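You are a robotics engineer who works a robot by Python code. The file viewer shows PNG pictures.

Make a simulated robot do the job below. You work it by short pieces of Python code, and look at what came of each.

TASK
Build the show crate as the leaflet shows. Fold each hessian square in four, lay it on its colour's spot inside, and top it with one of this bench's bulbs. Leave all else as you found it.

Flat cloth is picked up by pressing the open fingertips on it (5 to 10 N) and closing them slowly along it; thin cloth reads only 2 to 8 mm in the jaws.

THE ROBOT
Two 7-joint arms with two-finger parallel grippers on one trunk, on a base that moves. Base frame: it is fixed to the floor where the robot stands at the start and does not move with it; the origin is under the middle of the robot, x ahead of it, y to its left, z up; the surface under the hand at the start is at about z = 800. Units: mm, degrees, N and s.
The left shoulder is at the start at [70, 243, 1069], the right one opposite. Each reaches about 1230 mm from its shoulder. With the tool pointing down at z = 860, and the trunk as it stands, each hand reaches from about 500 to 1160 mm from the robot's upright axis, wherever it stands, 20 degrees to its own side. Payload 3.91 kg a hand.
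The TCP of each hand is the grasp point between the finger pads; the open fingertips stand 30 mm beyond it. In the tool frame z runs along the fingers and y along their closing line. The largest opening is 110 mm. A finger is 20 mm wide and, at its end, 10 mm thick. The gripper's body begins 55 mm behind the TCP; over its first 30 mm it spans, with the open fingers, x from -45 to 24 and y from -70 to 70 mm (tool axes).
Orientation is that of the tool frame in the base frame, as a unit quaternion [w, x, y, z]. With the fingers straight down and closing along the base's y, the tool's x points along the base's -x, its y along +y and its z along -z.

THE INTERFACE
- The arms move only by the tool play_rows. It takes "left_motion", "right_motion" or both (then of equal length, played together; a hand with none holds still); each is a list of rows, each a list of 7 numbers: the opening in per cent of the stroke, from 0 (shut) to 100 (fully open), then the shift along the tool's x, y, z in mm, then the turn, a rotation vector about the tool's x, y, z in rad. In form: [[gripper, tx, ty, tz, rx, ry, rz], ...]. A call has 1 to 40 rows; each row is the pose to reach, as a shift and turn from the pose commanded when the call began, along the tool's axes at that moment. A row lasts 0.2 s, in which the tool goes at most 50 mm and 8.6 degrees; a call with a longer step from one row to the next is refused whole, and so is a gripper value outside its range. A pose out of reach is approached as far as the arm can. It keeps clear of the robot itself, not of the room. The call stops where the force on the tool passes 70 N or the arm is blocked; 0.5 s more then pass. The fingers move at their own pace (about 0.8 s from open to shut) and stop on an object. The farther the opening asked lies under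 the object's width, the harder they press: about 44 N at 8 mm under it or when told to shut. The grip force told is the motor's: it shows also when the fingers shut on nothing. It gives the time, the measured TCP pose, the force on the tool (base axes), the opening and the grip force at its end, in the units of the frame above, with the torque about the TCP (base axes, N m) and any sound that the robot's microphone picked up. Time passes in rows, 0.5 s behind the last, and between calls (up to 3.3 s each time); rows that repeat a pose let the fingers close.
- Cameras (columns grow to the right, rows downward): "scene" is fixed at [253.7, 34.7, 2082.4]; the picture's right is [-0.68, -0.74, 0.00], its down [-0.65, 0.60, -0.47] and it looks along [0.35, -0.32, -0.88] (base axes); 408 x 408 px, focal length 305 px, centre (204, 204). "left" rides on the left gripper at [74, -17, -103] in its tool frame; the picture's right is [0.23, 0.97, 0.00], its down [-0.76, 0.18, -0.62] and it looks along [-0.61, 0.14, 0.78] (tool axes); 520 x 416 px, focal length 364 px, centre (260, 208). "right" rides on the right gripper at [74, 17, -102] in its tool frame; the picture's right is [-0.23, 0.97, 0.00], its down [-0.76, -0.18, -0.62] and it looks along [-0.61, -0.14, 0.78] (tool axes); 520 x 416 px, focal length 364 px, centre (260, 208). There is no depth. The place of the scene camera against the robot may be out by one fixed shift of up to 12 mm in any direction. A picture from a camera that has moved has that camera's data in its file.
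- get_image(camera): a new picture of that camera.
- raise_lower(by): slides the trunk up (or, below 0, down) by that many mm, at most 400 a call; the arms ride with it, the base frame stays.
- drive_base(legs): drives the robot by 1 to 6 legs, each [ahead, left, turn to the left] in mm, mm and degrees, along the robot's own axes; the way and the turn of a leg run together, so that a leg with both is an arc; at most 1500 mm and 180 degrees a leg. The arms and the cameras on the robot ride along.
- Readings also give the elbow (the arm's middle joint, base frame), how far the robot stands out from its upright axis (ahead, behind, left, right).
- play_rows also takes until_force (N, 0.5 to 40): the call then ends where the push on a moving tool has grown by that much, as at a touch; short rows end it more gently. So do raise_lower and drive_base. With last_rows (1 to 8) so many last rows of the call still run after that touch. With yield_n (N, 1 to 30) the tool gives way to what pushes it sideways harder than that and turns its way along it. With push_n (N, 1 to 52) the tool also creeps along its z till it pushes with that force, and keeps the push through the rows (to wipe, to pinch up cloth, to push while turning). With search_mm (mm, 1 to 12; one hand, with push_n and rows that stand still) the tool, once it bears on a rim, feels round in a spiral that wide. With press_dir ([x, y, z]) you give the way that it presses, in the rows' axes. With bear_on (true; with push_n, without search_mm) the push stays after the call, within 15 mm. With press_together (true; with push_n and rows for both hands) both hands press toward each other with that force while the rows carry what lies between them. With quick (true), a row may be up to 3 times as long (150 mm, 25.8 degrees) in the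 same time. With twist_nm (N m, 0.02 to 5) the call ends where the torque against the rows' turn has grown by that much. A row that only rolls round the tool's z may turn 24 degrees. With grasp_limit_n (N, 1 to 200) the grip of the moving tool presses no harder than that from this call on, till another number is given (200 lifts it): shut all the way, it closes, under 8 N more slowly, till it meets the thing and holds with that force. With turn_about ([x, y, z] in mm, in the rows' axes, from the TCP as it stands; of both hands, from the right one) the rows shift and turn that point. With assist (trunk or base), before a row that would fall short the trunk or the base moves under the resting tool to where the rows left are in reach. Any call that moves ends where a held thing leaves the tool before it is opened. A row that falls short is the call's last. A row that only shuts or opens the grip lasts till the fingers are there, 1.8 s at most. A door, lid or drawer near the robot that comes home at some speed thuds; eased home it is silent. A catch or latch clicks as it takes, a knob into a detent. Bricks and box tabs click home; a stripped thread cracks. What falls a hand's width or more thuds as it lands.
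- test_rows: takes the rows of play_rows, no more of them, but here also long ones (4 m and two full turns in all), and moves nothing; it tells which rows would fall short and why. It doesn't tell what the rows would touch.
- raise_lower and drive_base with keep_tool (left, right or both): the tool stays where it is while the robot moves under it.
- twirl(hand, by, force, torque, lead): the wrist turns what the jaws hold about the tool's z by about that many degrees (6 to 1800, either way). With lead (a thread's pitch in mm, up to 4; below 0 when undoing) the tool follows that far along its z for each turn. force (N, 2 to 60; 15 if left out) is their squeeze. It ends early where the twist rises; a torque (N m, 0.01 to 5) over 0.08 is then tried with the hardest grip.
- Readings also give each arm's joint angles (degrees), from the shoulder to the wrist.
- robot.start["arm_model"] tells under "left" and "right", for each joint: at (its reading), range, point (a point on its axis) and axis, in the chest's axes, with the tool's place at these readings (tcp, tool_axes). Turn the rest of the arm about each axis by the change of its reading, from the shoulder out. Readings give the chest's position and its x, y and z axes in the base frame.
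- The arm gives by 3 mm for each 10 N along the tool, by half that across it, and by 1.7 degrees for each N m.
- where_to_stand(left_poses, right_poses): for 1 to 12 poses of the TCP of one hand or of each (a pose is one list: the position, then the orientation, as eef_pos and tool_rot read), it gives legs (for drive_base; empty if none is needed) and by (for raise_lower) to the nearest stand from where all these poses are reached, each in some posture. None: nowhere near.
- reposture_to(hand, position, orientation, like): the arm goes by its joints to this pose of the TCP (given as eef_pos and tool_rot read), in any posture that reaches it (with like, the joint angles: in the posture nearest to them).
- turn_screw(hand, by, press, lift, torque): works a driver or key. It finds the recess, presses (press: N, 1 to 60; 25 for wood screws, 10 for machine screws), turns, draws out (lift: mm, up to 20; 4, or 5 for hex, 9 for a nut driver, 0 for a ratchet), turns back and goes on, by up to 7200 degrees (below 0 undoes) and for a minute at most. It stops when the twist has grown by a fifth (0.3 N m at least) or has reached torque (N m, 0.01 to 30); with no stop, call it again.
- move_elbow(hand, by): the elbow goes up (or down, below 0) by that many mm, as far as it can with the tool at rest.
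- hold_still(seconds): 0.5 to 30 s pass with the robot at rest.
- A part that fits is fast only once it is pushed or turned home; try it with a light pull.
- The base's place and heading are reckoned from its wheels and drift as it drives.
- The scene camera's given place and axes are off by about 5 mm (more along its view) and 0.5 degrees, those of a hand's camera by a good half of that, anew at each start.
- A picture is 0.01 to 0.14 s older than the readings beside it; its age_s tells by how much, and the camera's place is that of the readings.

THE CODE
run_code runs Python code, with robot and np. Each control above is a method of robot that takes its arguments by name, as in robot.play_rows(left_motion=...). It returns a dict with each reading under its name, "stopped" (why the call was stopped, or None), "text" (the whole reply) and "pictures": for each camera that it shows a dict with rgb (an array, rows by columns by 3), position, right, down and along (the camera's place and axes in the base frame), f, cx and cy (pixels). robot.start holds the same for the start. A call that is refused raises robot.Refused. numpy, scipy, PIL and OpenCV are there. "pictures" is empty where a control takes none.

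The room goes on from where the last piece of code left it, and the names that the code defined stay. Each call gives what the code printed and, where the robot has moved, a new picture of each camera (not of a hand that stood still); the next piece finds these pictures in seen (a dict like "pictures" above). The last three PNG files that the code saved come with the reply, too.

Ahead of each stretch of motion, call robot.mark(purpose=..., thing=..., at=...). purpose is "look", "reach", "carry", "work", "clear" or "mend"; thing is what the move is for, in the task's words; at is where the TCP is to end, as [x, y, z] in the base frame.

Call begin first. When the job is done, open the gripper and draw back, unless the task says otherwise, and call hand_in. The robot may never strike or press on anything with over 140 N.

Request:
begin()

```text
The code runs in /workdir/runs/start0.
time_s: 0.0
left_eef_pos: [672.0, -125.3, 1025.7]
left_tool_rot: [0.0, 0.0, 1.0, 0.001]
left_wrist_force: [0.0, 0.0, 0.0]
left_wrist_torque: [0.0, 0.0, 0.0]
left_finger_gap: 110.0
left_grasp_force: 0.0
left_joint angles: [99.5, 17.6, -84.2, 102.3, 100.3, -96.2, 85.7]
left_elbow: [589.0, 371.0, 1159.0]
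right_eef_pos: [603.7, -623.1, 917.2]
right_tool_rot: [-0.001, -0.001, 1.0, 0.0]
right_wrist_force: [0.0, 0.0, 0.0]
right_wrist_torque: [0.0, 0.0, 0.0]
right_finger_gap: 110.0
right_grasp_force: 0.0
right_joint angles: [22.0, 82.8, -11.8, 111.6, 87.2, -101.8, 23.2]
right_elbow: [132.0, -778.0, 1013.0]
trunk travel left (down, up): [-514.0, 426.0]
robot x, y, heading: [-3.3, 0.2, -0.2]
stands out: [720.0, 270.0, 440.0, 870.0]
chest position: [8.8, -4.8, 1068.0]
chest axes: [[1.0, 0.0002, -0.0082], [-0.0002, 1.0, 0.0045], [0.0082, -0.0045, 1.0]]
at 0 s; pictures: scene, right, left
```

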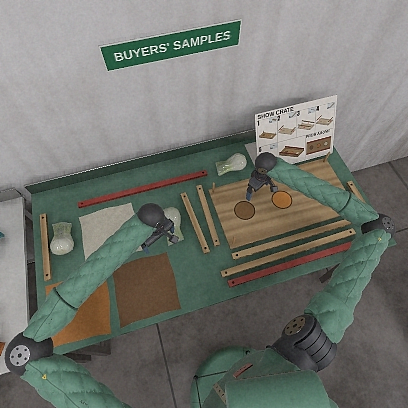

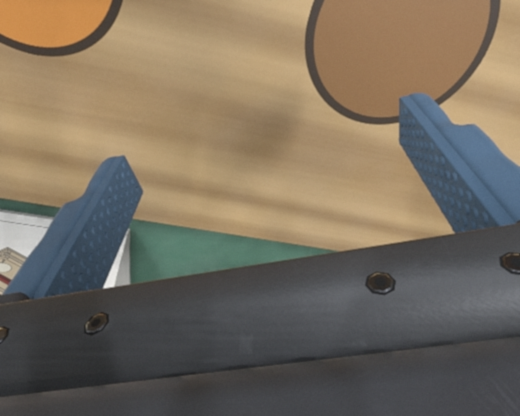

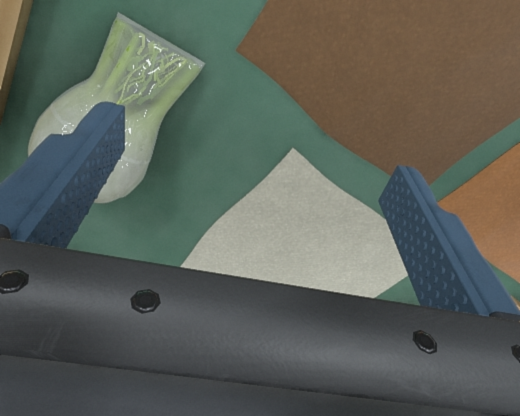

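```python
from PIL import Image
import cv2
print(robot.start.keys())
P=robot.start['pictures']
for k,v in P.items(): print(k,{a:b for a,b in v.items() if a!='rgb'})
im=Image.fromarray(P['scene']['rgb'])
im.resize((1428,1428),Image.LANCZOS).save('s.png')
im.crop((240,85,350,175)).resize((1320,1080),Image.BICUBIC).save('leaf.png')
print(robot.start['arm_model'])
print([m for m in dir(robot) if not m.startswith('_')])
```

```text
dict_keys(['stopped', 'text', 'time_s', 'left_eef_pos', 'left_tool_rot', 'left_wrist_force', 'left_wrist_torque', 'left_finger_gap', 'left_grasp_force', 'left_joint angles', 'left_elbow', 'right_eef_pos', 'right_tool_rot', 'right_wrist_force', 'right_wrist_torque', 'right_finger_gap', 'right_grasp_force', 'right_joint angles', 'right_elbow', 'trunk travel left (down, up)', 'robot x, y, heading', 'stands out', 'chest position', 'chest axes', 'pictures', 'arm_model'])
scene {'position': array([ 253.7,   34.7, 2082.4]), 'right': array([-0.675 , -0.7378,  0.    ]), 'down': array([-0.6515,  0.596 , -0.4694]), 'along': array([ 0.3463, -0.3168, -0.883 ]), 'f': 305.0, 'cx': 204.0, 'cy': 204.0, 'age_s': 0.045}
right {'position': array([ 530.8, -605.8, 1019.6]), 'right': array([ 2.258e-01,  9.742e-01, -8.000e-04]), 'down': array([ 0.7631, -0.1763,  0.6218]), 'along': array([ 0.6056, -0.141 , -0.7832]), 'f': 364.5, 'cx': 260.0, 'cy': 208.0, 'age_s': 0.028}
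left {'position': array([ 598.4, -142.1, 1129.1]), 'right': array([-2.275e-01,  9.738e-01,  6.000e-04]), 'down': array([0.7623, 0.1777, 0.6224]), 'along': array([ 0.606 ,  0.1421, -0.7827]), 'f': 364.5, 'cx': 260.0, 'cy': 208.0, 'age_s': 0.035}
{'left': {'at': [99.48, 17.62, -84.17, 102.27, 100.32, -96.25, 85.69], 'range': [[-66.0, 170.0], [-23.0, 147.0], [-147.0, 147.0], [2.0, 144.0], [-164.0, 164.0], [-115.0, 115.0], [-172.0, 172.0]], 'point': [[61.2, 160.7, 0.5], [61.2, 247.3, 0.1], [213.5, 296.6, 26.6], [579.2, 376.3, 94.2], [627.2, 221.6, 120.3], [652.0, -114.6, 160.4], [652.9, -115.0, 105.4]], 'axis': [[0.0, -1.0, 0.0045], [-0.1728, 0.0045, 0.985], [-0.9388, -0.3034, -0.1633], [0.2022, -0.1012, -0.9741], [-0.0731, 0.9903, -0.1181], [-0.997, -0.0754, -0.0151], [-0.0158, 0.0082, 0.9998]], 'slides': [False, False, False, False, False, False, False], 'tcp': [655.0, -116.1, -29.6], 'tool_axes': [[-0.9999, -0.0002, -0.0158], [0.0, 1.0, -0.0082], [0.0158, -0.0082, -0.9998]]}, 'right': {'at': [21.97, 82.85, -11.75, 111.57, 87.17, -101.8, 23.25], 'range': [[-66.0, 170.0], [-23.0, 147.0], [-147.0, 147.0], [2.0, 144.0], [-164.0, 164.0], [-115.0, 115.0], [-172.0, 172.0]], 'point': [[61.2, -151.0, 1.9], [61.2, -237.6, 2.3], [68.9, -398.7, -15.6], [123.3, -773.5, -50.6], [281.5, -745.3, -17.6], [585.6, -613.1, 55.2], [586.4, -613.6, 0.2]], 'axis': [[0.0, -1.0, 0.0045], [-0.9243, -0.0017, -0.3817], [0.0475, -0.9927, -0.1106], [-0.1825, -0.1175, 0.9762], [0.8958, 0.3893, 0.2144], [0.3957, -0.9183, 0.014], [0.0148, -0.0089, -0.9999]], 'slides': [False, False, False, False, False, False, False], 'tcp': [588.4, -614.8, -134.8], 'tool_axes': [[-0.9999, -0.0012, -0.0148], [-0.0011, 1.0, -0.0089], [0.0148, -0.0089, -0.9999]]}}
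['Refused', 'start']
at 0 s; pictures: s.png, leaf.png
```

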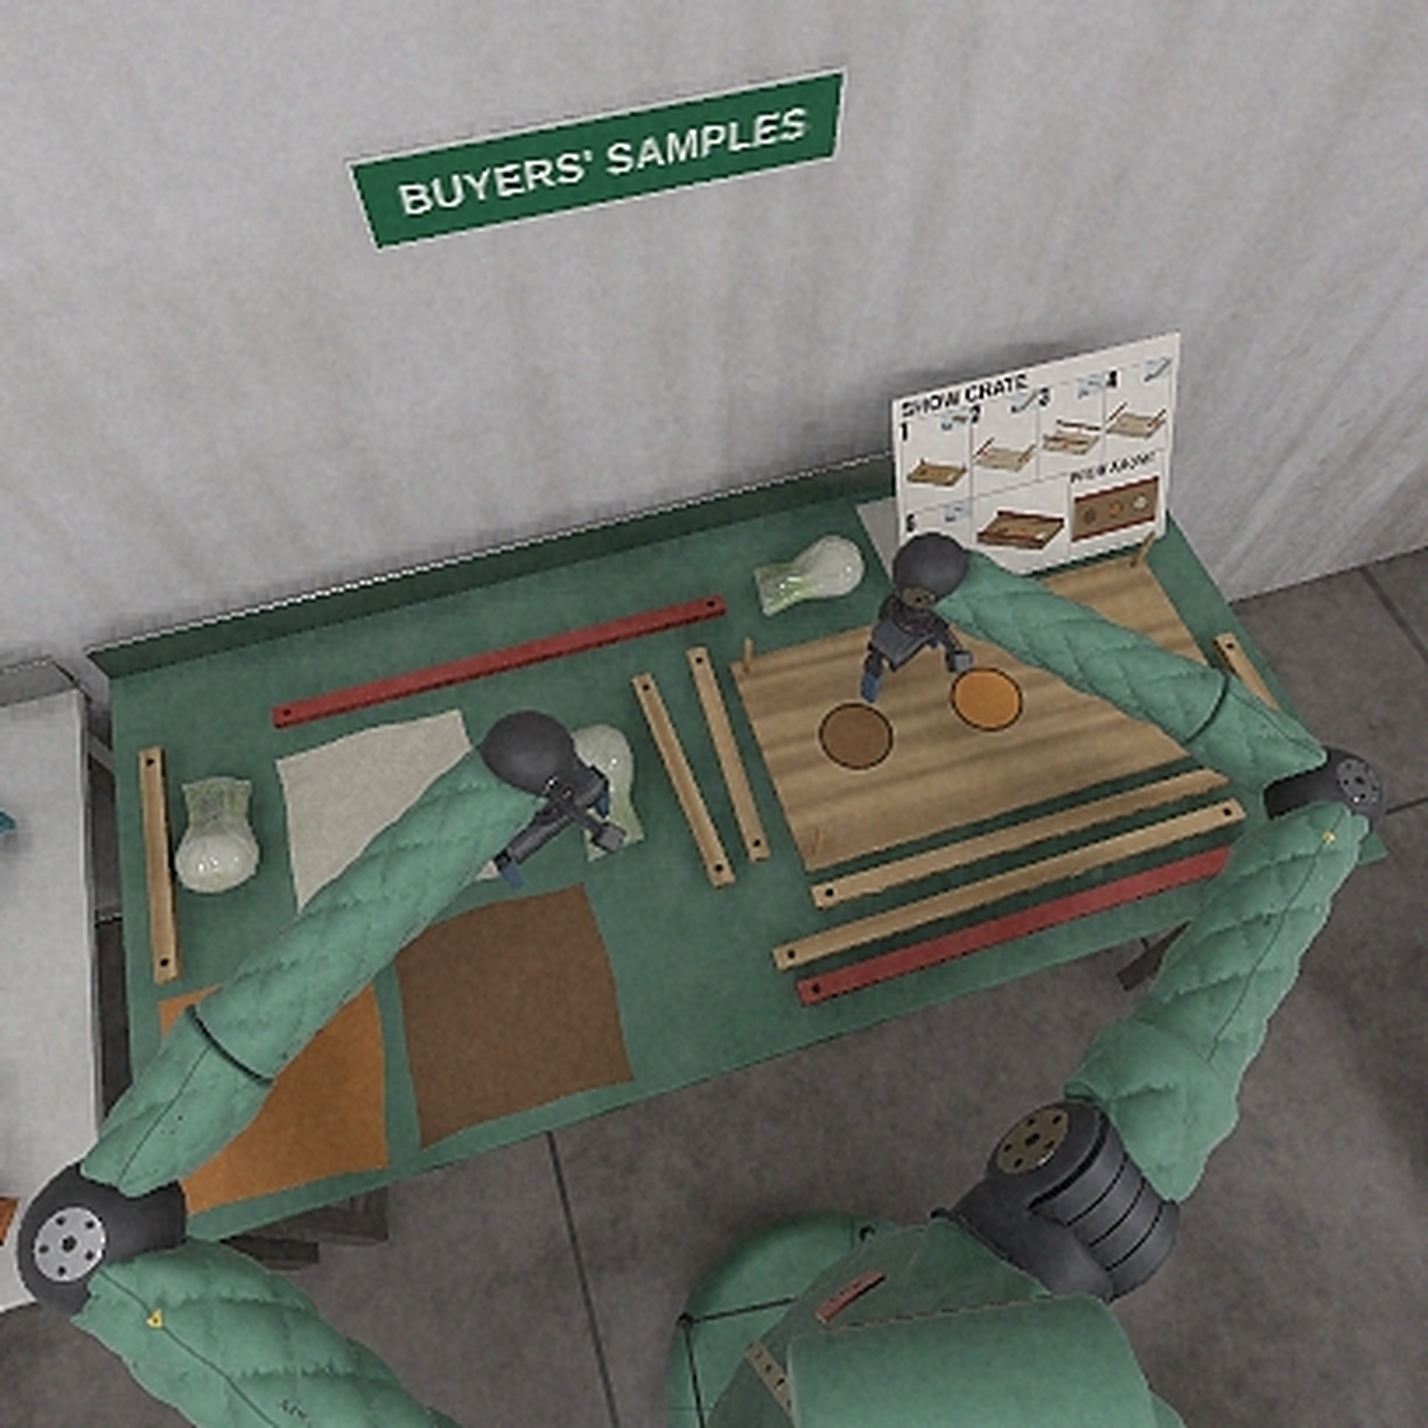

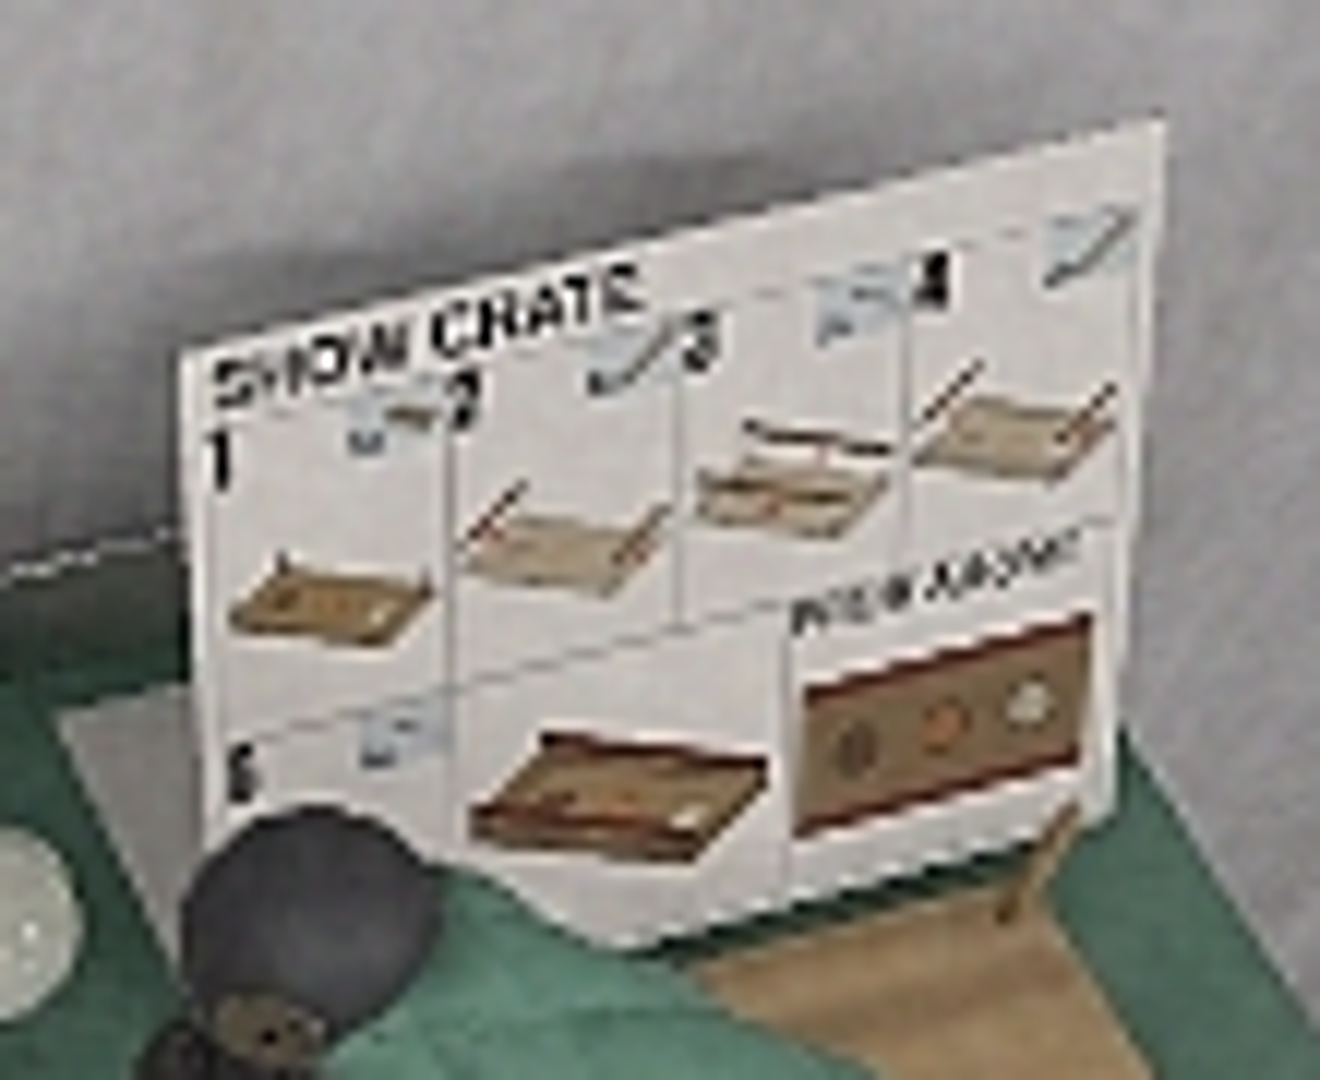

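```python
from scipy.spatial.transform import Rotation as Rot
def q2R(q): return Rot.from_quat([q[1],q[2],q[3],q[0]]).as_matrix()
def R2q(R):
    q=Rot.from_matrix(R).as_quat(); return [q[3],q[0],q[1],q[2]]
def ray(c,u,v):
    d=np.array(c['along'])+np.array(c['right'])*(u-c['cx'])/c['f']+np.array(c['down'])*(v-c['cy'])/c['f']
    return d/np.linalg.norm(d)
def onz(c,u,v,z):
    d=ray(c,u,v); p=np.array(c['position']); return p+d*(z-p[2])/d[2]
def proj(c,X):
    X=np.asarray(X,float)-np.array(c['position'])
    a=X@np.array(c['along'])
    return np.stack([c['cx']+c['f']*(X@np.array(c['right']))/a, c['cy']+c['f']*(X@np.array(c['down']))/a],-1)
def grab(cam,n=6):
    acc=[];
    for i in range(n):
        r=robot.get_image(camera=cam); c=r['pictures'][cam]; acc.append(c['rgb'].astype(np.float32))
    c=dict(c); c['rgb']=np.mean(acc,0).clip(0,255).astype(np.uint8); return c
sc0=grab('scene',10)
for (u,v) in [(110,680),(1165,505),(1385,858),(190,1250),(632,1110),(735,665),(808,870),(1145,558)]:
    print((u,v),onz(sc0,u/3.5-0.5,v/3.5-0.5,800).round())
Image.fromarray(sc0['rgb']).resize((1428,1428),Image.LANCZOS).save('s.png')
```

```text
(110, 680) [1364.  156.  800.]
(1165, 505) [  563. -1174.   800.]
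(1385, 858) [  32. -915.  800.]
(190, 1250) [658. 430. 800.]
(632, 1110) [446. -12. 800.]
(735, 665) [ 798. -499.  800.]
(808, 870) [ 515. -362.  800.]
(1145, 558) [  523. -1071.   800.]
at 0 s; pictures: s.png
```

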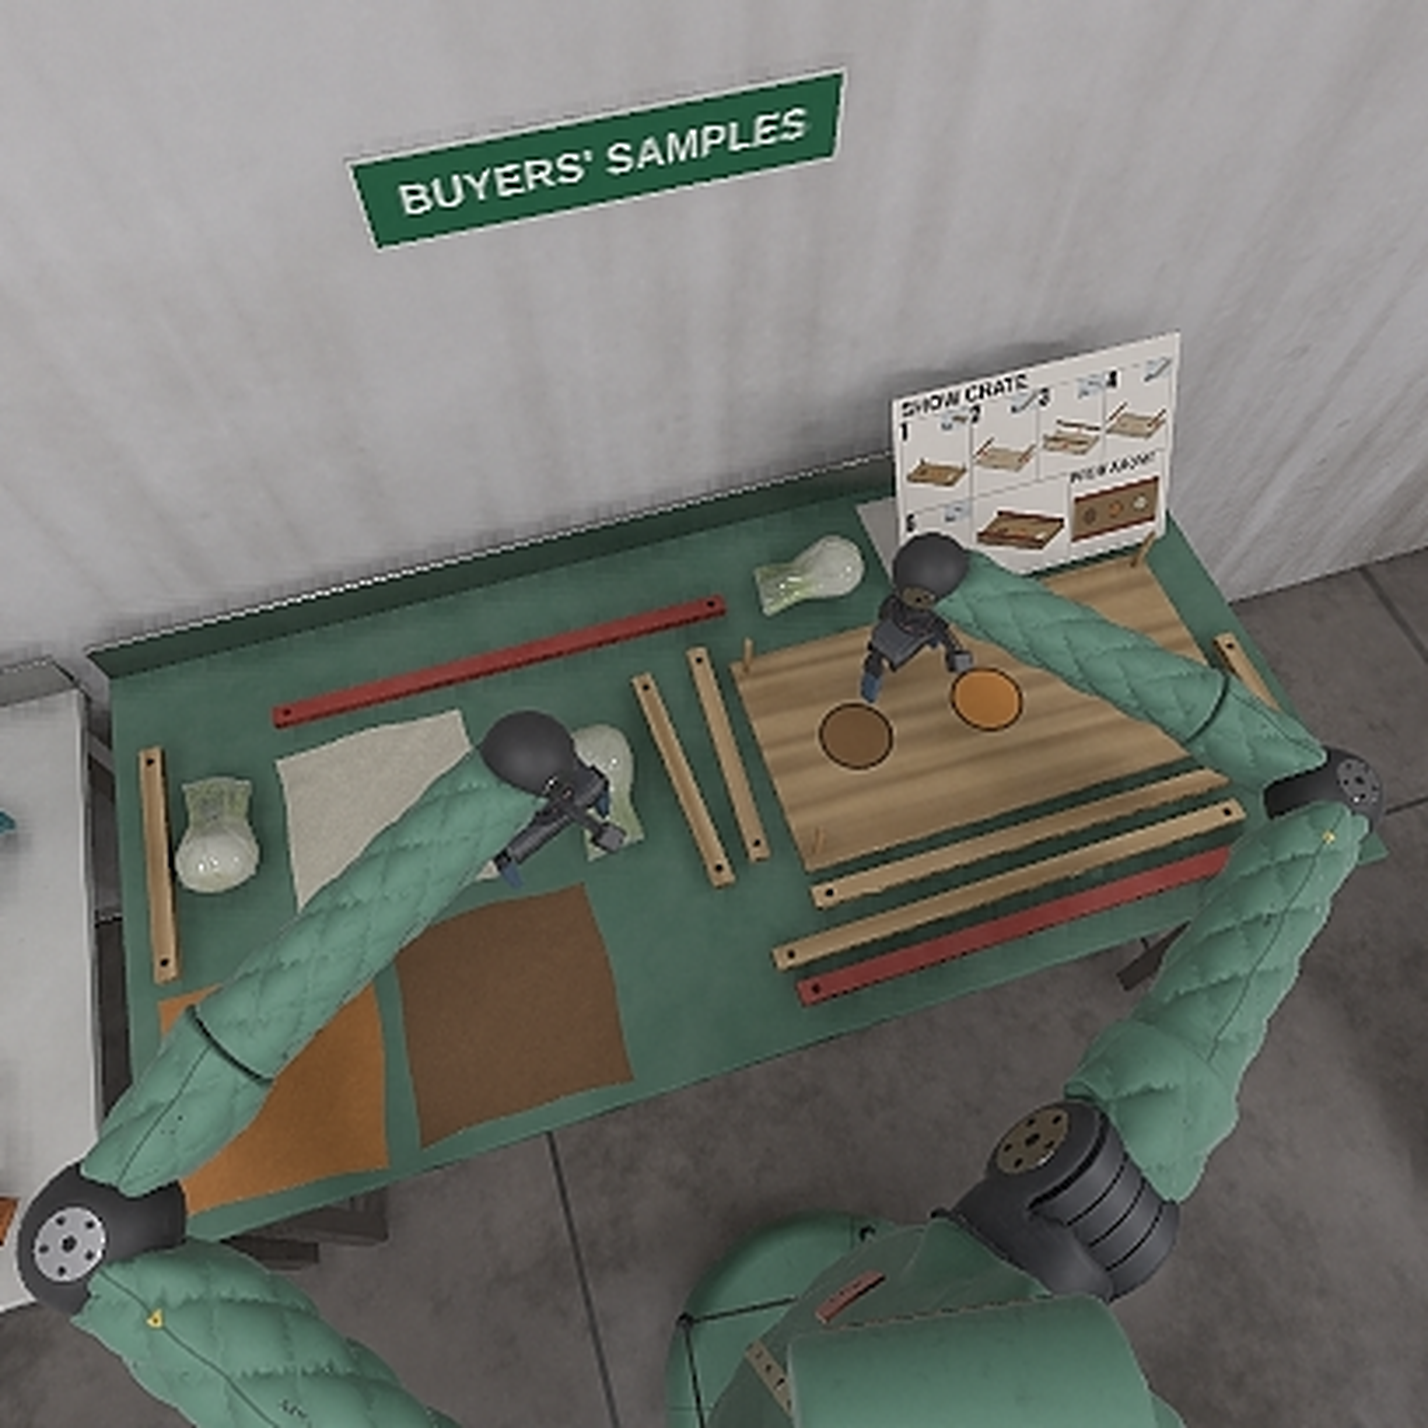

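```python
TH=np.radians(-25.0)
A=np.array([np.cos(TH),np.sin(TH),0]); B=np.array([-np.sin(TH),np.cos(TH),0]); Z=np.array([0,0,1.])
def W(a,b,z): return A*a+B*b+Z*z
def AB(p): p=np.asarray(p,float); return np.stack([p@A,p@B,p@Z],-1)
def ortho(c,z,a0,a1,b0,b1,s=1.0,grid=100,name=None):
    # image: up = +a, left = +b
    h=int((a1-a0)*s); w=int((b1-b0)*s)
    aa=a1-(np.arange(h))/s; bb=b1-(np.arange(w))/s
    Bm,Am=np.meshgrid(bb,aa)
    X=Am[...,None]*A+Bm[...,None]*B+z*Z
    uv=proj(c,X).astype(np.float32)
    behind=((X-np.array(c['position']))@np.array(c['along']))<=0
    uv[behind]=-100
    im=cv2.remap(c['rgb'],uv[...,0]-0.5,uv[...,1]-0.5,cv2.INTER_CUBIC)
    im=np.ascontiguousarray(im)
    if grid:
        ov=im.copy()
        for a in range(int(np.ceil(a0/grid))*grid,int(a1)+1,grid):
            y=int(round((a1-a)*s)); cv2.line(ov,(0,y),(w,y),(255,255,0),1); cv2.putText(im,str(a),(2,y-2),0,0.45,(0,255,255),1);cv2.putText(ov,str(a),(2,y-2),0,0.45,(0,255,255),1)
        for b in range(int(np.ceil(b0/grid))*grid,int(b1)+1,grid):
            x=int(round((b1-b)*s)); cv2.line(ov,(x,0),(x,h),(255,255,0),1); cv2.putText(im,str(b),(x+2,12),0,0.45,(0,255,255),1);cv2.putText(ov,str(b),(x+2,12),0,0.45,(0,255,255),1)
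        im=cv2.addWeighted(im,0.7,ov,0.3,0)
    if name: Image.fromarray(im).save(name)
    return im
ortho(sc0,800,300,1250,-900,900,1.0,name='o.png')
print(AB(robot.start['left_eef_pos']),AB(robot.start['right_eef_pos']))
```

```text
[ 661.99290108  170.43910617 1025.7       ] [ 810.47144992 -309.58573749  917.2       ]
at 0 s; pictures: o.png
```

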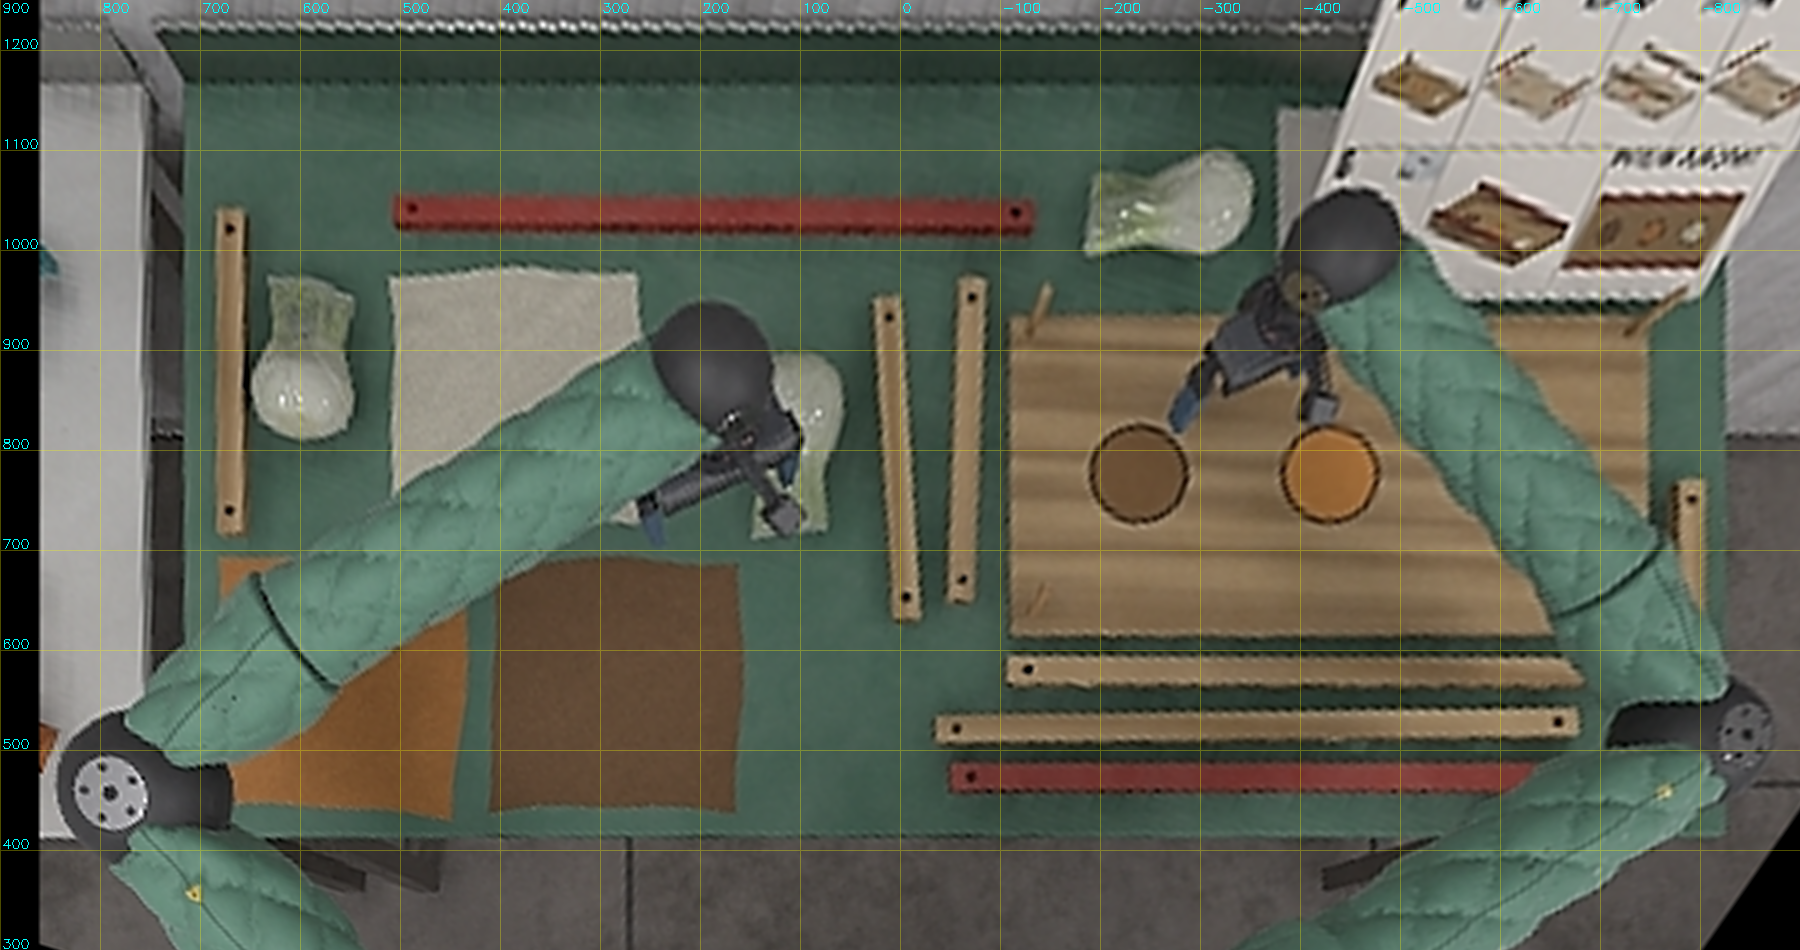

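```python
def onplane(c,u,v,n,d):
    r=ray(c,u,v); p=np.array(c['position']); return p+r*(d-p@n)/(r@n)
print('BR',AB(onz(sc0,1165/3.5,534/3.5,800)))
print('TR',AB(onplane(sc0,1180/3.5,333/3.5,B,-802)))
print('TL',AB(onplane(sc0,893/3.5,397/3.5,B,-380)))
# dowel heights
for (u0,v0,u1,v1) in [(748,675,749,640),(1135,567,1153,533)]:
    p=onz(sc0,u0/3.5,v0/3.5,812); print(AB(p), AB(onplane(sc0,u1/3.5,v1/3.5,A,p@A)))

def Rd(yaw=0,pitch=0,roll=0):
    """yaw: heading of the camera's view (tool -x) in bench axes, deg, left positive. pitch>0: fingers point forward"""
    y=np.radians(yaw); f=A*np.cos(y)+B*np.sin(y); l=np.cross(Z,f)
    R=np.stack([-f,l,-Z],1)
    return R@Rot.from_euler('y',-pitch,degrees=True).as_matrix()@Rot.from_euler('x',roll,degrees=True).as_matrix()
last=dict(robot.start)
CMD={h:[np.array(last[h+'_eef_pos'],float),q2R(last[h+'_tool_rot']),100.] for h in('left','right')}
def meas(h,r=None):
    r=r or last
    return np.array(r[h+'_eef_pos'],float),q2R(r[h+'_tool_rot'])
def yawof(R):
    l=R[:,1]; return np.degrees(np.arctan2(-(l@A),l@B))
def show(r=None,hands=('left','right')):
    r=r or last
    for h in hands:
        p,R=meas(h,r)
        print(h,'ab',AB(p).round(1),'yaw %.2f'%yawof(R),'zax',AB(R[:,2]).round(3),'F',AB(r[h+'_wrist_force']).round(1),'T',AB(r[h+'_wrist_torque']).round(2),'gap',r[h+'_finger_gap'],'gf',r[h+'_grasp_force'],'J',r[h+'_joint angles'],'elb',AB(r[h+'_elbow']).round())
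    print('t',r.get('time_s'),'stopped',r.get('stopped'),'base',r.get('robot x, y, heading'),'trunk',r.get('trunk travel left (down, up)'), [ (k,r[k]) for k in r if 'sound' in k])
def dense(start,wps,blend=40):
    """start,(p,R,g) way points -> dense path with rounded corners"""
    pts=[start]+list(wps); P=[];RR=[];G=[];S=[0]
    for (p0,R0,g0),(p1,R1,g1) in zip(pts[:-1],pts[1:]):
        rv=Rot.from_matrix(R0.T@R1).as_rotvec()
        L=max(np.linalg.norm(p1-p0),np.degrees(np.linalg.norm(rv))*50/8.6,1e-3)
        n=max(2,int(L/1.0))
        for t in np.arange(n)/n:
            P.append(p0+(p1-p0)*t); RR.append(R0@Rot.from_rotvec(rv*t).as_matrix()); G.append(g0+(g1-g0)*t)
    P.append(pts[-1][0]);RR.append(pts[-1][1]);G.append(pts[-1][2])
    P=np.array(P);RR=np.array(RR);G=np.array(G)
    if blend and len(wps)>1:
        P2=P.copy();R2=RR.copy();N=len(P)
        for i in range(N):
            k=min(int(blend),i,N-1-i)
            if k>0:
                P2[i]=P[i-k:i+k+1].mean(0); U,_,Vt=np.linalg.svd(RR[i-k:i+k+1].mean(0)); R2[i]=U@Vt
        P,RR=P2,R2
    d=np.maximum(np.linalg.norm(np.diff(P,axis=0),axis=1),np.degrees(Rot.from_matrix(np.einsum('nji,njk->nik',RR[:-1],RR[1:])).magnitude())*50/8.6)
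    return P,RR,G,np.r_[0,np.cumsum(d+1e-6)]
def prof(n):
    v=np.minimum(np.minimum((np.arange(n)+0.7)/2.0,(n-1-np.arange(n)+0.5)/2.5),1.0); return np.cumsum(v)/v.sum()
def nrows(L,step):
    n=1
    while np.diff(np.r_[0,prof(n)]).max()*L>step: n+=1
    return n
def mkrows(h,D,n):
    P,RR,G,S=D; p0,R0,_=CMD[h]; rows=[]
    for t in prof(n):
        i=min(np.searchsorted(S,t*S[-1]-1e-9),len(S)-1)
        rows.append([float(np.clip(G[i],0,100))]+list(R0.T@(P[i]-p0))+list(Rot.from_matrix(R0.T@RR[i]).as_rotvec()))
    return [[float(x) for x in r] for r in rows]
LOG=[]
def go(left=None,right=None,step=44,blend=40,test=False,hold=0,quiet=False,**kw):
    global last
    wp={h:w for h,w in(('left',left),('right',right)) if w is not None}
    for h in wp:
        out=[];cur=CMD[h]
        for w in wp[h]:
            w=[cur[i] if (i>=len(w) or w[i] is None) else w[i] for i in range(3)]; w[0]=np.array(w[0],float); out.append(w);cur=w
        wp[h]=out
    D={h:dense(CMD[h],wp[h],blend) for h in wp}
    n=max(nrows(D[h][3][-1],step) for h in wp)
    args={h+'_motion':mkrows(h,D[h],n) for h in wp}
    for k in args: args[k]+= [args[k][-1]]*hold
    if test:
        r=robot.test_rows(**args); print(n,'rows:',r['text']); return r
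    r=robot.play_rows(**args,**kw); last=r
    for h in wp:
        CMD[h]=list(wp[h][-1])
        if r['stopped'] or kw.get('push_n') or kw.get('yield_n'):
            p,R=meas(h); CMD[h][0]=p; CMD[h][1]=R
    if not quiet: show(r,tuple(wp))
    return r
go(right=[(W(720,-520,1050),Rd(-10,35))],test=True)
show()
```

```text
BR [ 953.97923195 -800.0887279   800.        ]
TR [1106.46611415 -802.         1049.708876  ]
TL [1100.63800328 -380.         1065.73830447]
[ 903.33687779 -126.64244496  812.        ] [ 903.33687779 -125.30560203  903.31244024]
[ 906.75354738 -720.48904996  812.        ] [ 906.75354738 -716.74462989  893.32478142]
9 rows: every row is in reach
left ab [ 662.   170.4 1025.7] yaw 25.00 zax [-0.001  0.002 -1.   ] F [0. 0. 0.] T [0. 0. 0.] gap 110.0 gf 0.0 J [99.5, 17.6, -84.2, 102.3, 100.3, -96.2, 85.7] elb [ 377.  585. 1159.]
right ab [ 810.5 -309.6  917.2] yaw 25.11 zax [-0.002 -0.001 -1.   ] F [0. 0. 0.] T [0. 0. 0.] gap 110.0 gf 0.0 J [22.0, 82.8, -11.8, 111.6, 87.2, -101.8, 23.2] elb [ 448. -649. 1013.]
t 0.0 stopped None base [-3.3, 0.2, -0.2] trunk [-514.0, 426.0] []
at 0 s; pictures: scene
```

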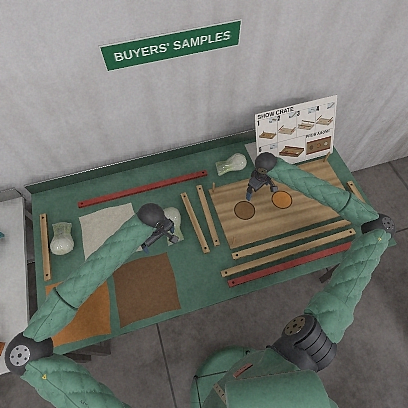

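```python
OBS=[]  # stored hand views
def snap(h,n=4,tag=''):
    global last
    acc=[]
    for i in range(n):
        r=robot.get_image(camera=h); c=r['pictures'][h]; acc.append(c['rgb'].astype(np.float32))
    c=dict(c); c['rgb']=np.mean(acc,0).clip(0,255).astype(np.uint8); c['hand']=h; c['tag']=tag
    if h!='scene':
        src=r if (h+'_eef_pos') in r else last
        c['tp'],c['tR']=meas(h,src)
    OBS.append(c); c['id']=len(OBS)-1
    return c
def big(c,name,s=2.5,box=None):
    im=Image.fromarray(c['rgb'])
    if box: im=im.crop(box)
    im.resize((int(im.width*s),int(im.height*s)),Image.BICUBIC).save(name)
l0=snap('left',tag='start'); r0=snap('right',tag='start')
print(robot.get_image(camera='left').keys())
Rr=Rd(3,33); pr=W(690,-580,1130)-Rr@np.array([74,17,-102]); print(AB(pr))
pl=W(660,-20,1075)
go(left=[(pl,Rd(0))],right=[(pr,Rr)],test=True)
robot.mark(purpose='look',thing='leaflet',at=[float(x) for x in pr])
go(left=[(pl,Rd(0))],right=[(pr,Rr)])
l1=snap('left');r1=snap('right');s1=snap('scene',8)
big(r1,'r.png',3);big(l1,'l.png',3); ortho(s1,800,300,1250,-900,900,1.0,name='o.png');
```

```text
dict_keys(['stopped', 'text', 'taken', 'pictures'])
[ 808.34332785 -590.82121888 1084.75889066]
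10 rows: every row is in reach
left ab [ 658.1  -19.2 1077. ] yaw -0.07 zax [-0.002 -0.    -1.   ] F [ 0.2 -0.   0.2] T [ 0.01  0.04 -0.01] gap 110.0 gf 0.0 J [102.2, 0.0, -80.2, 94.0, 102.7, -98.4, 71.0] elb [ 454.  439. 1189.]
right ab [ 806.3 -590.2 1086.9] yaw 3.08 zax [ 0.546  0.028 -0.837] F [ 0.8 -1.4 -0.4] T [0.16 0.05 0.11] gap 110.0 gf 0.0 J [47.3, 122.5, -49.2, 105.7, 102.5, -54.4, 15.6] elb [ 203. -693. 1267.]
t 3.5 stopped None base [-3.3, 0.2, -0.2] trunk [-514.0, 426.0] []
at 3 s; pictures: scene, right, left, r.png, l.png, o.png
```

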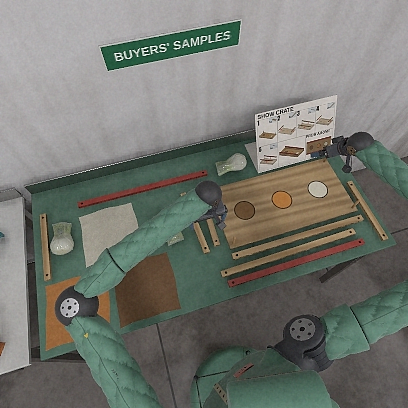

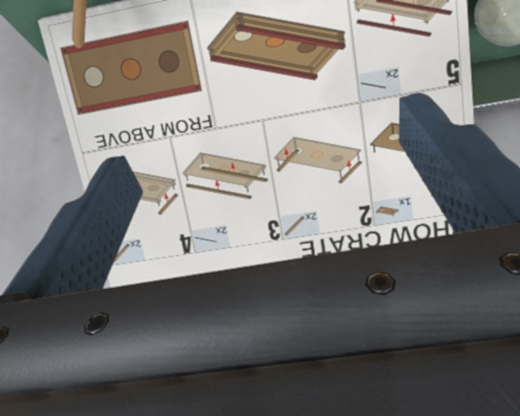

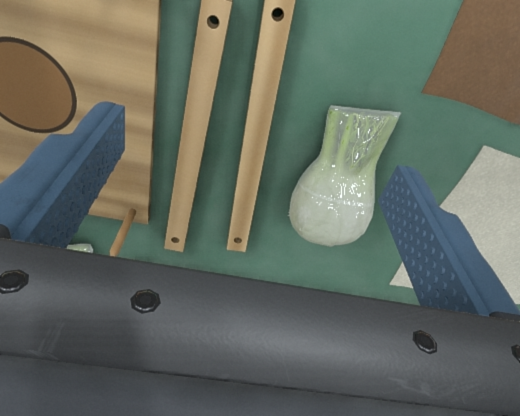

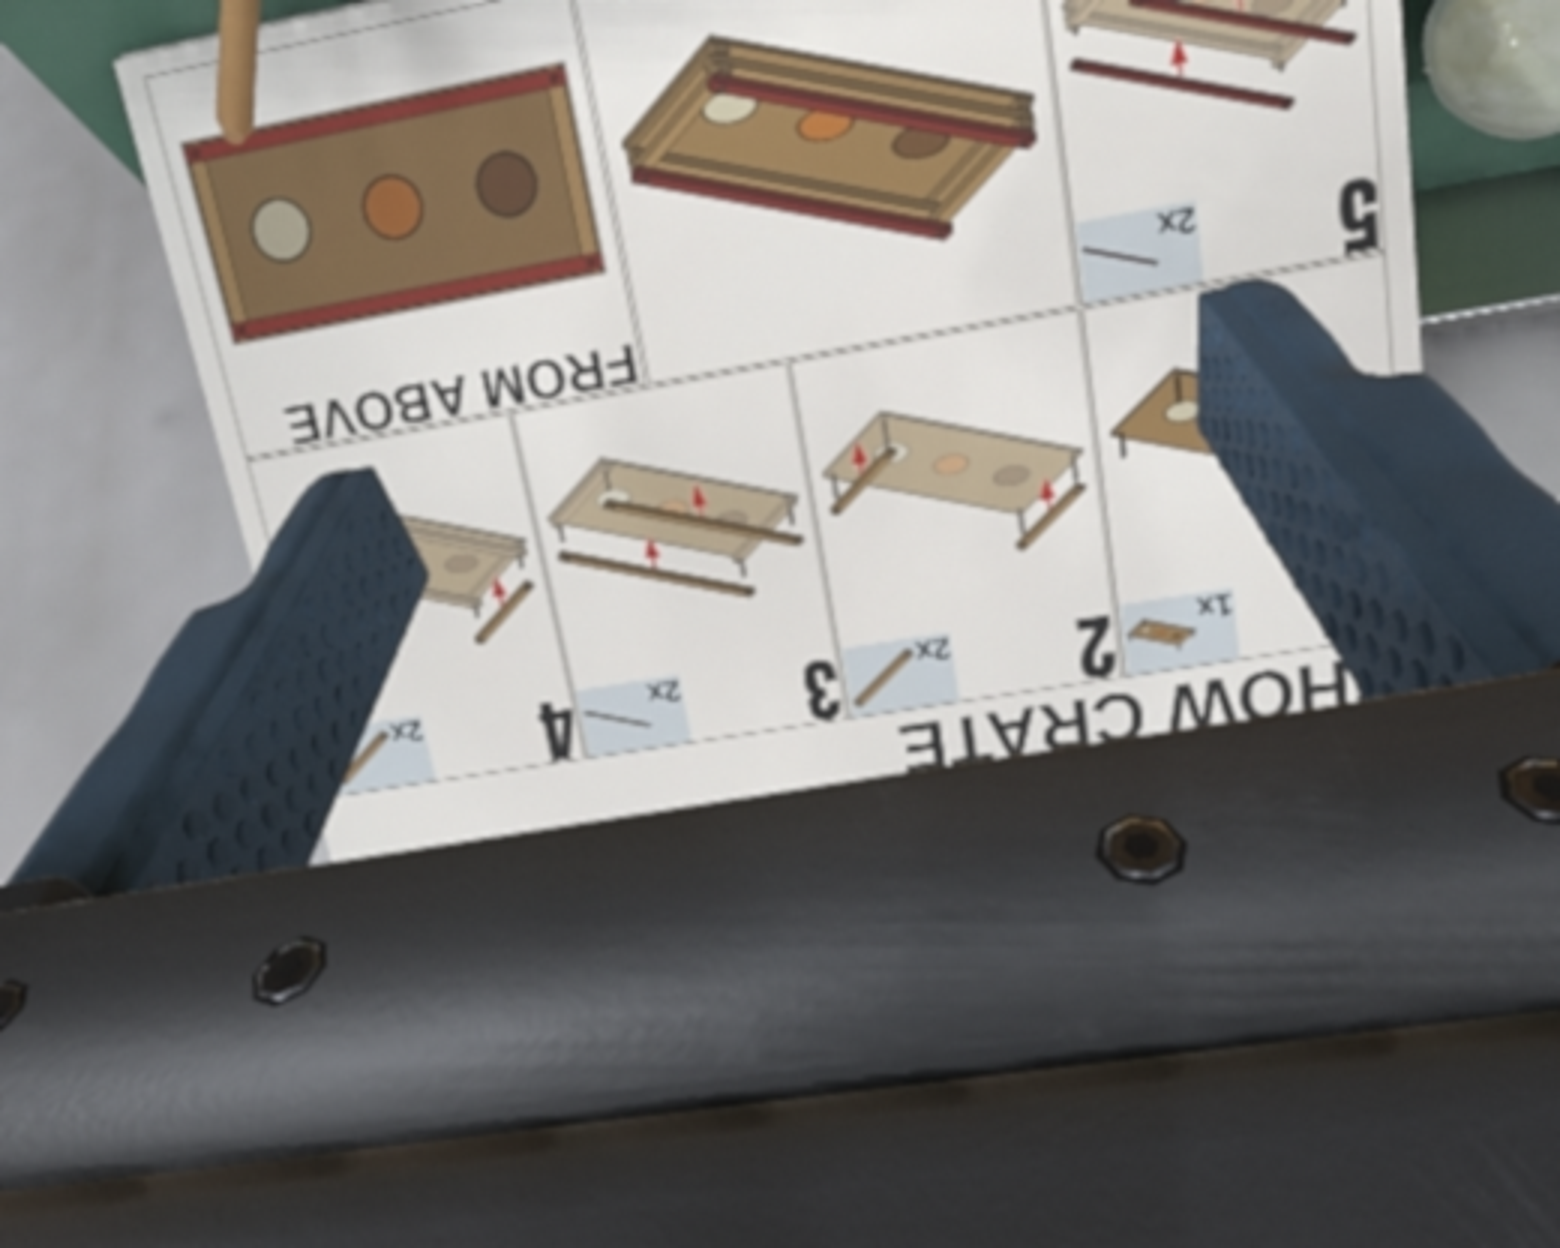

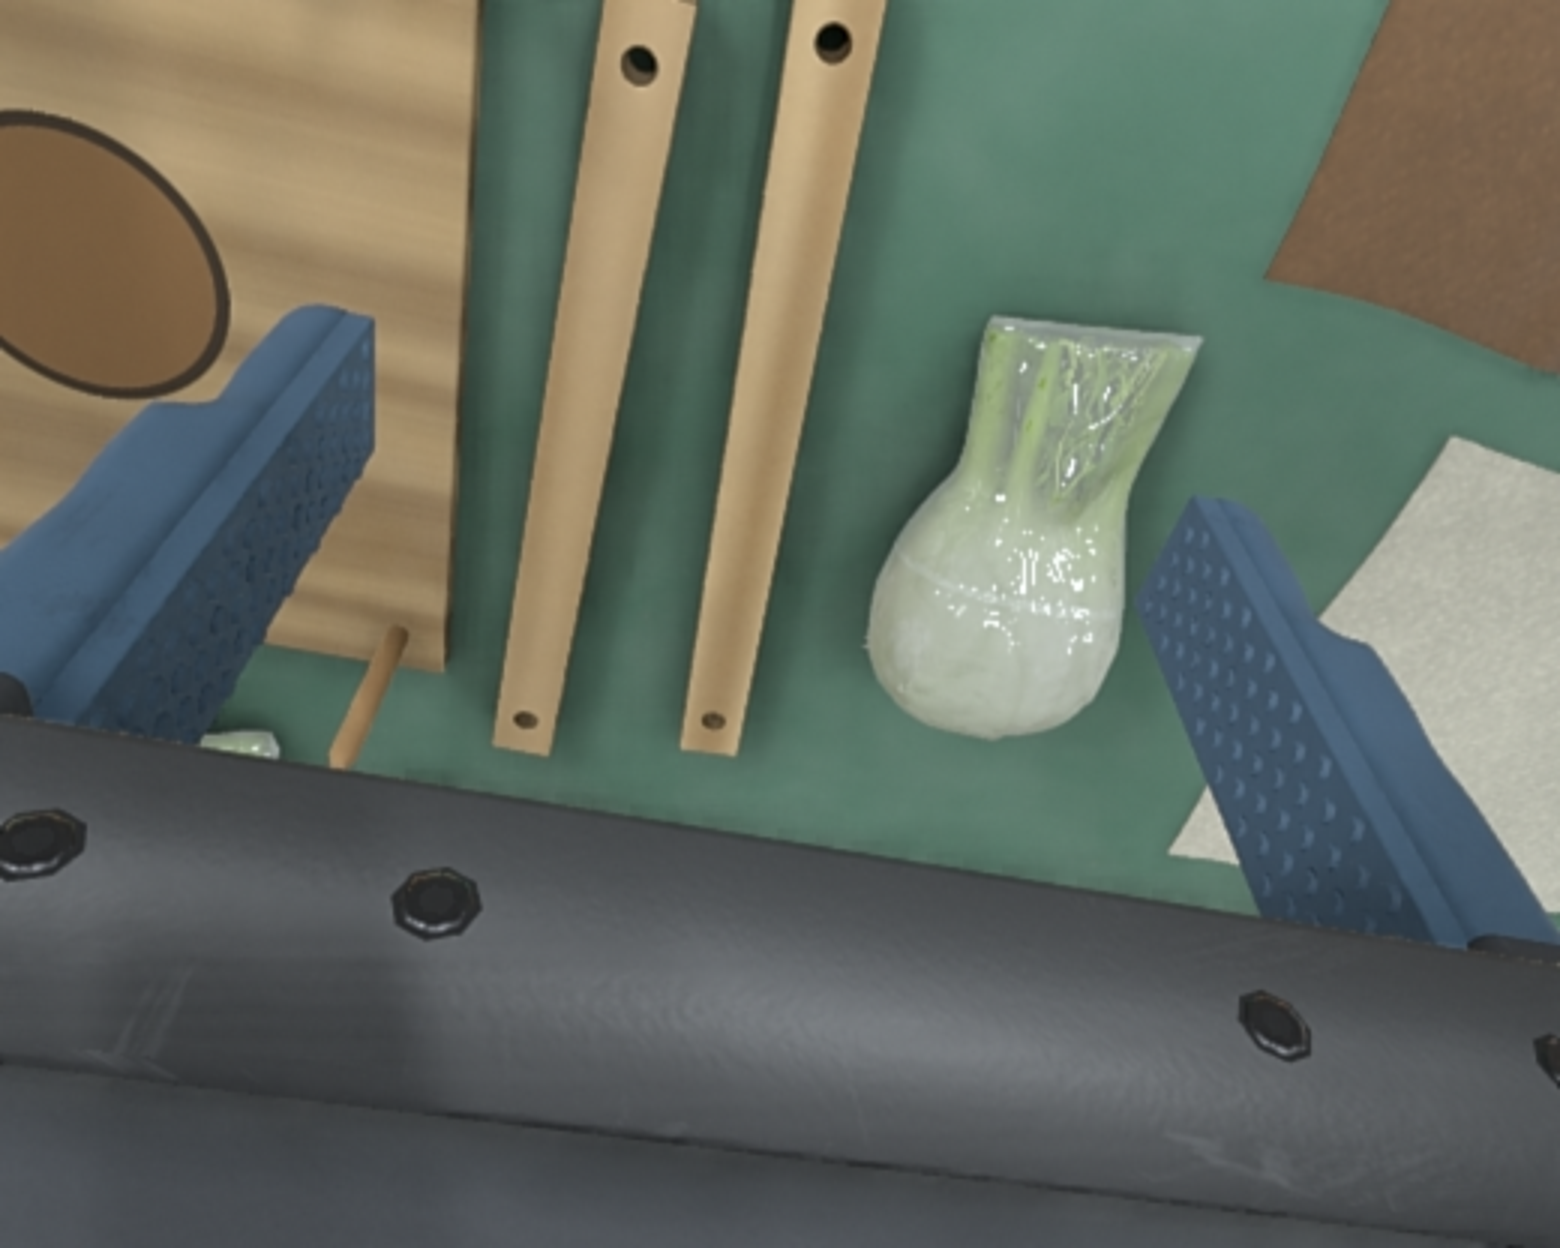

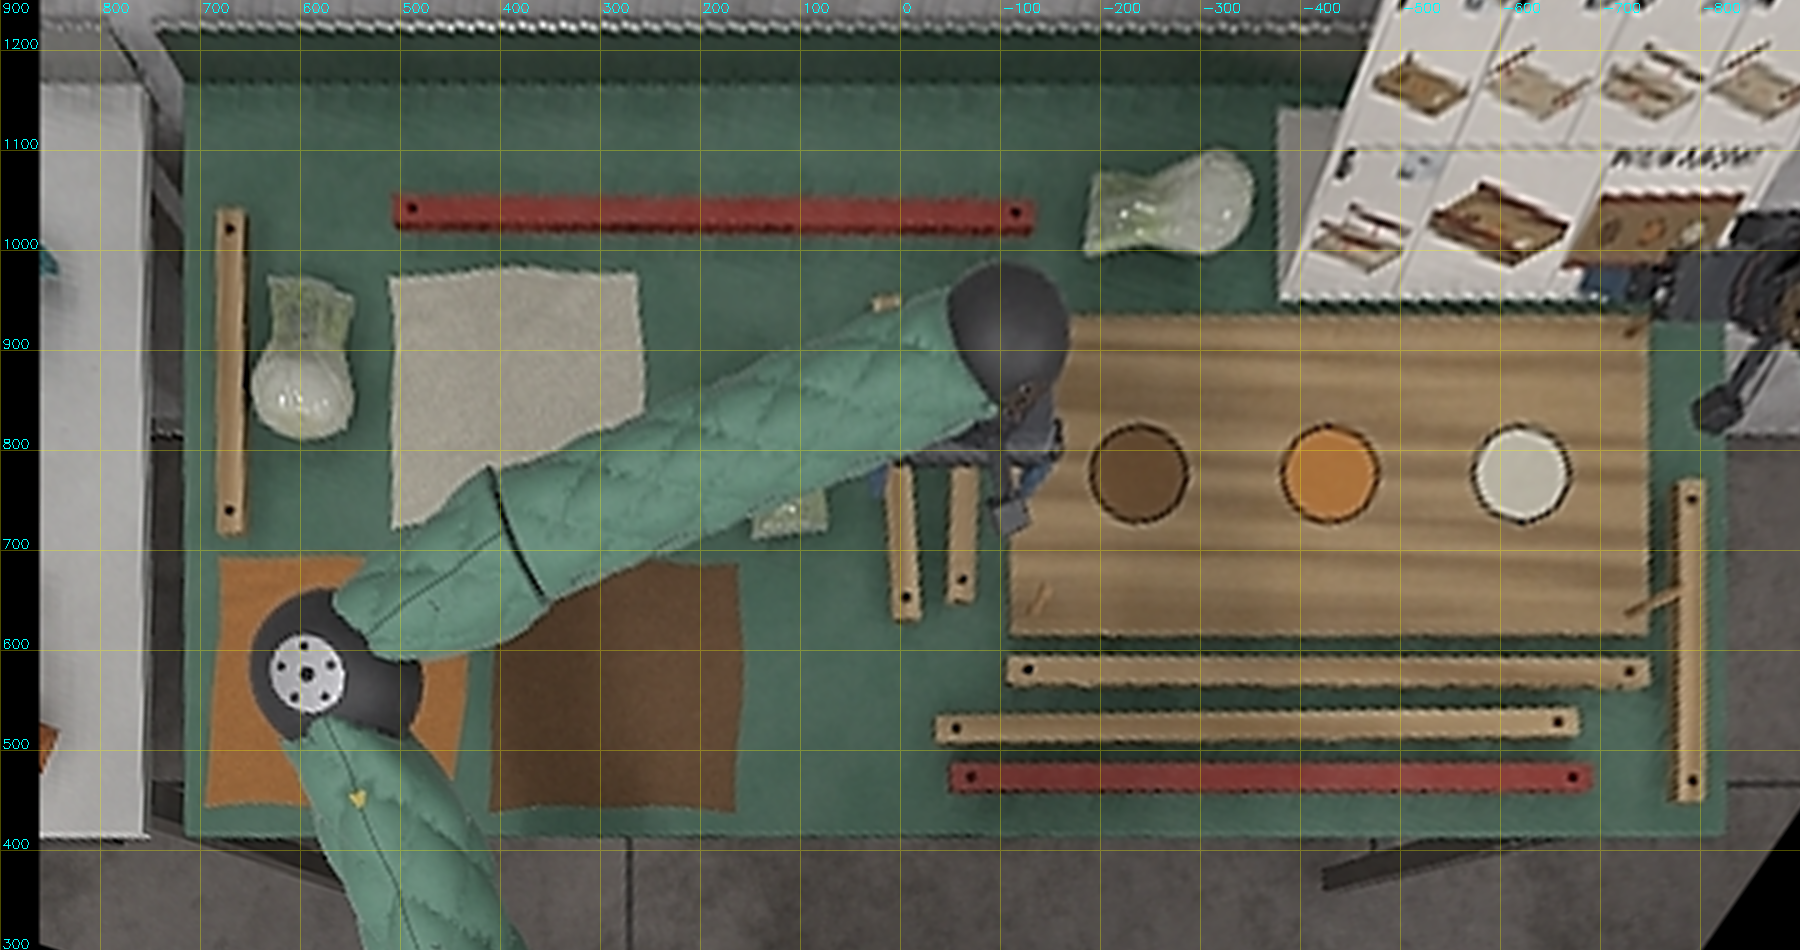

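```python
Image.fromarray(r1['rgb']).crop((0,0,520,300)).rotate(180).resize((1560,900),Image.LANCZOS).save('r.png')
ortho(l1,812,620,990,-160,60,4.0,grid=20,name='o.png')
for nm,(u,v) in dict(S1n=(639,65),S2n=(833,42),S1f=(525,720),S2f=(713,720),dFL=(398,635),cFL=(444,671)).items():
    print(nm,AB(onz(l1,u/3,v/3,812)).round(1))
big(r1,'d.png',12,(50,0,110,60))
```

```text
S1n [666.3 -61.3 812. ]
S2n [646.8  -5.1 812. ]
S1f [951.2 -72.  812. ]
S2f [931.5  12.7 812. ]
dFL [ 912.7 -129.9  812. ]
cFL [ 929.2 -109.7  812. ]
at 3 s; pictures: r.png, o.png, d.png
```

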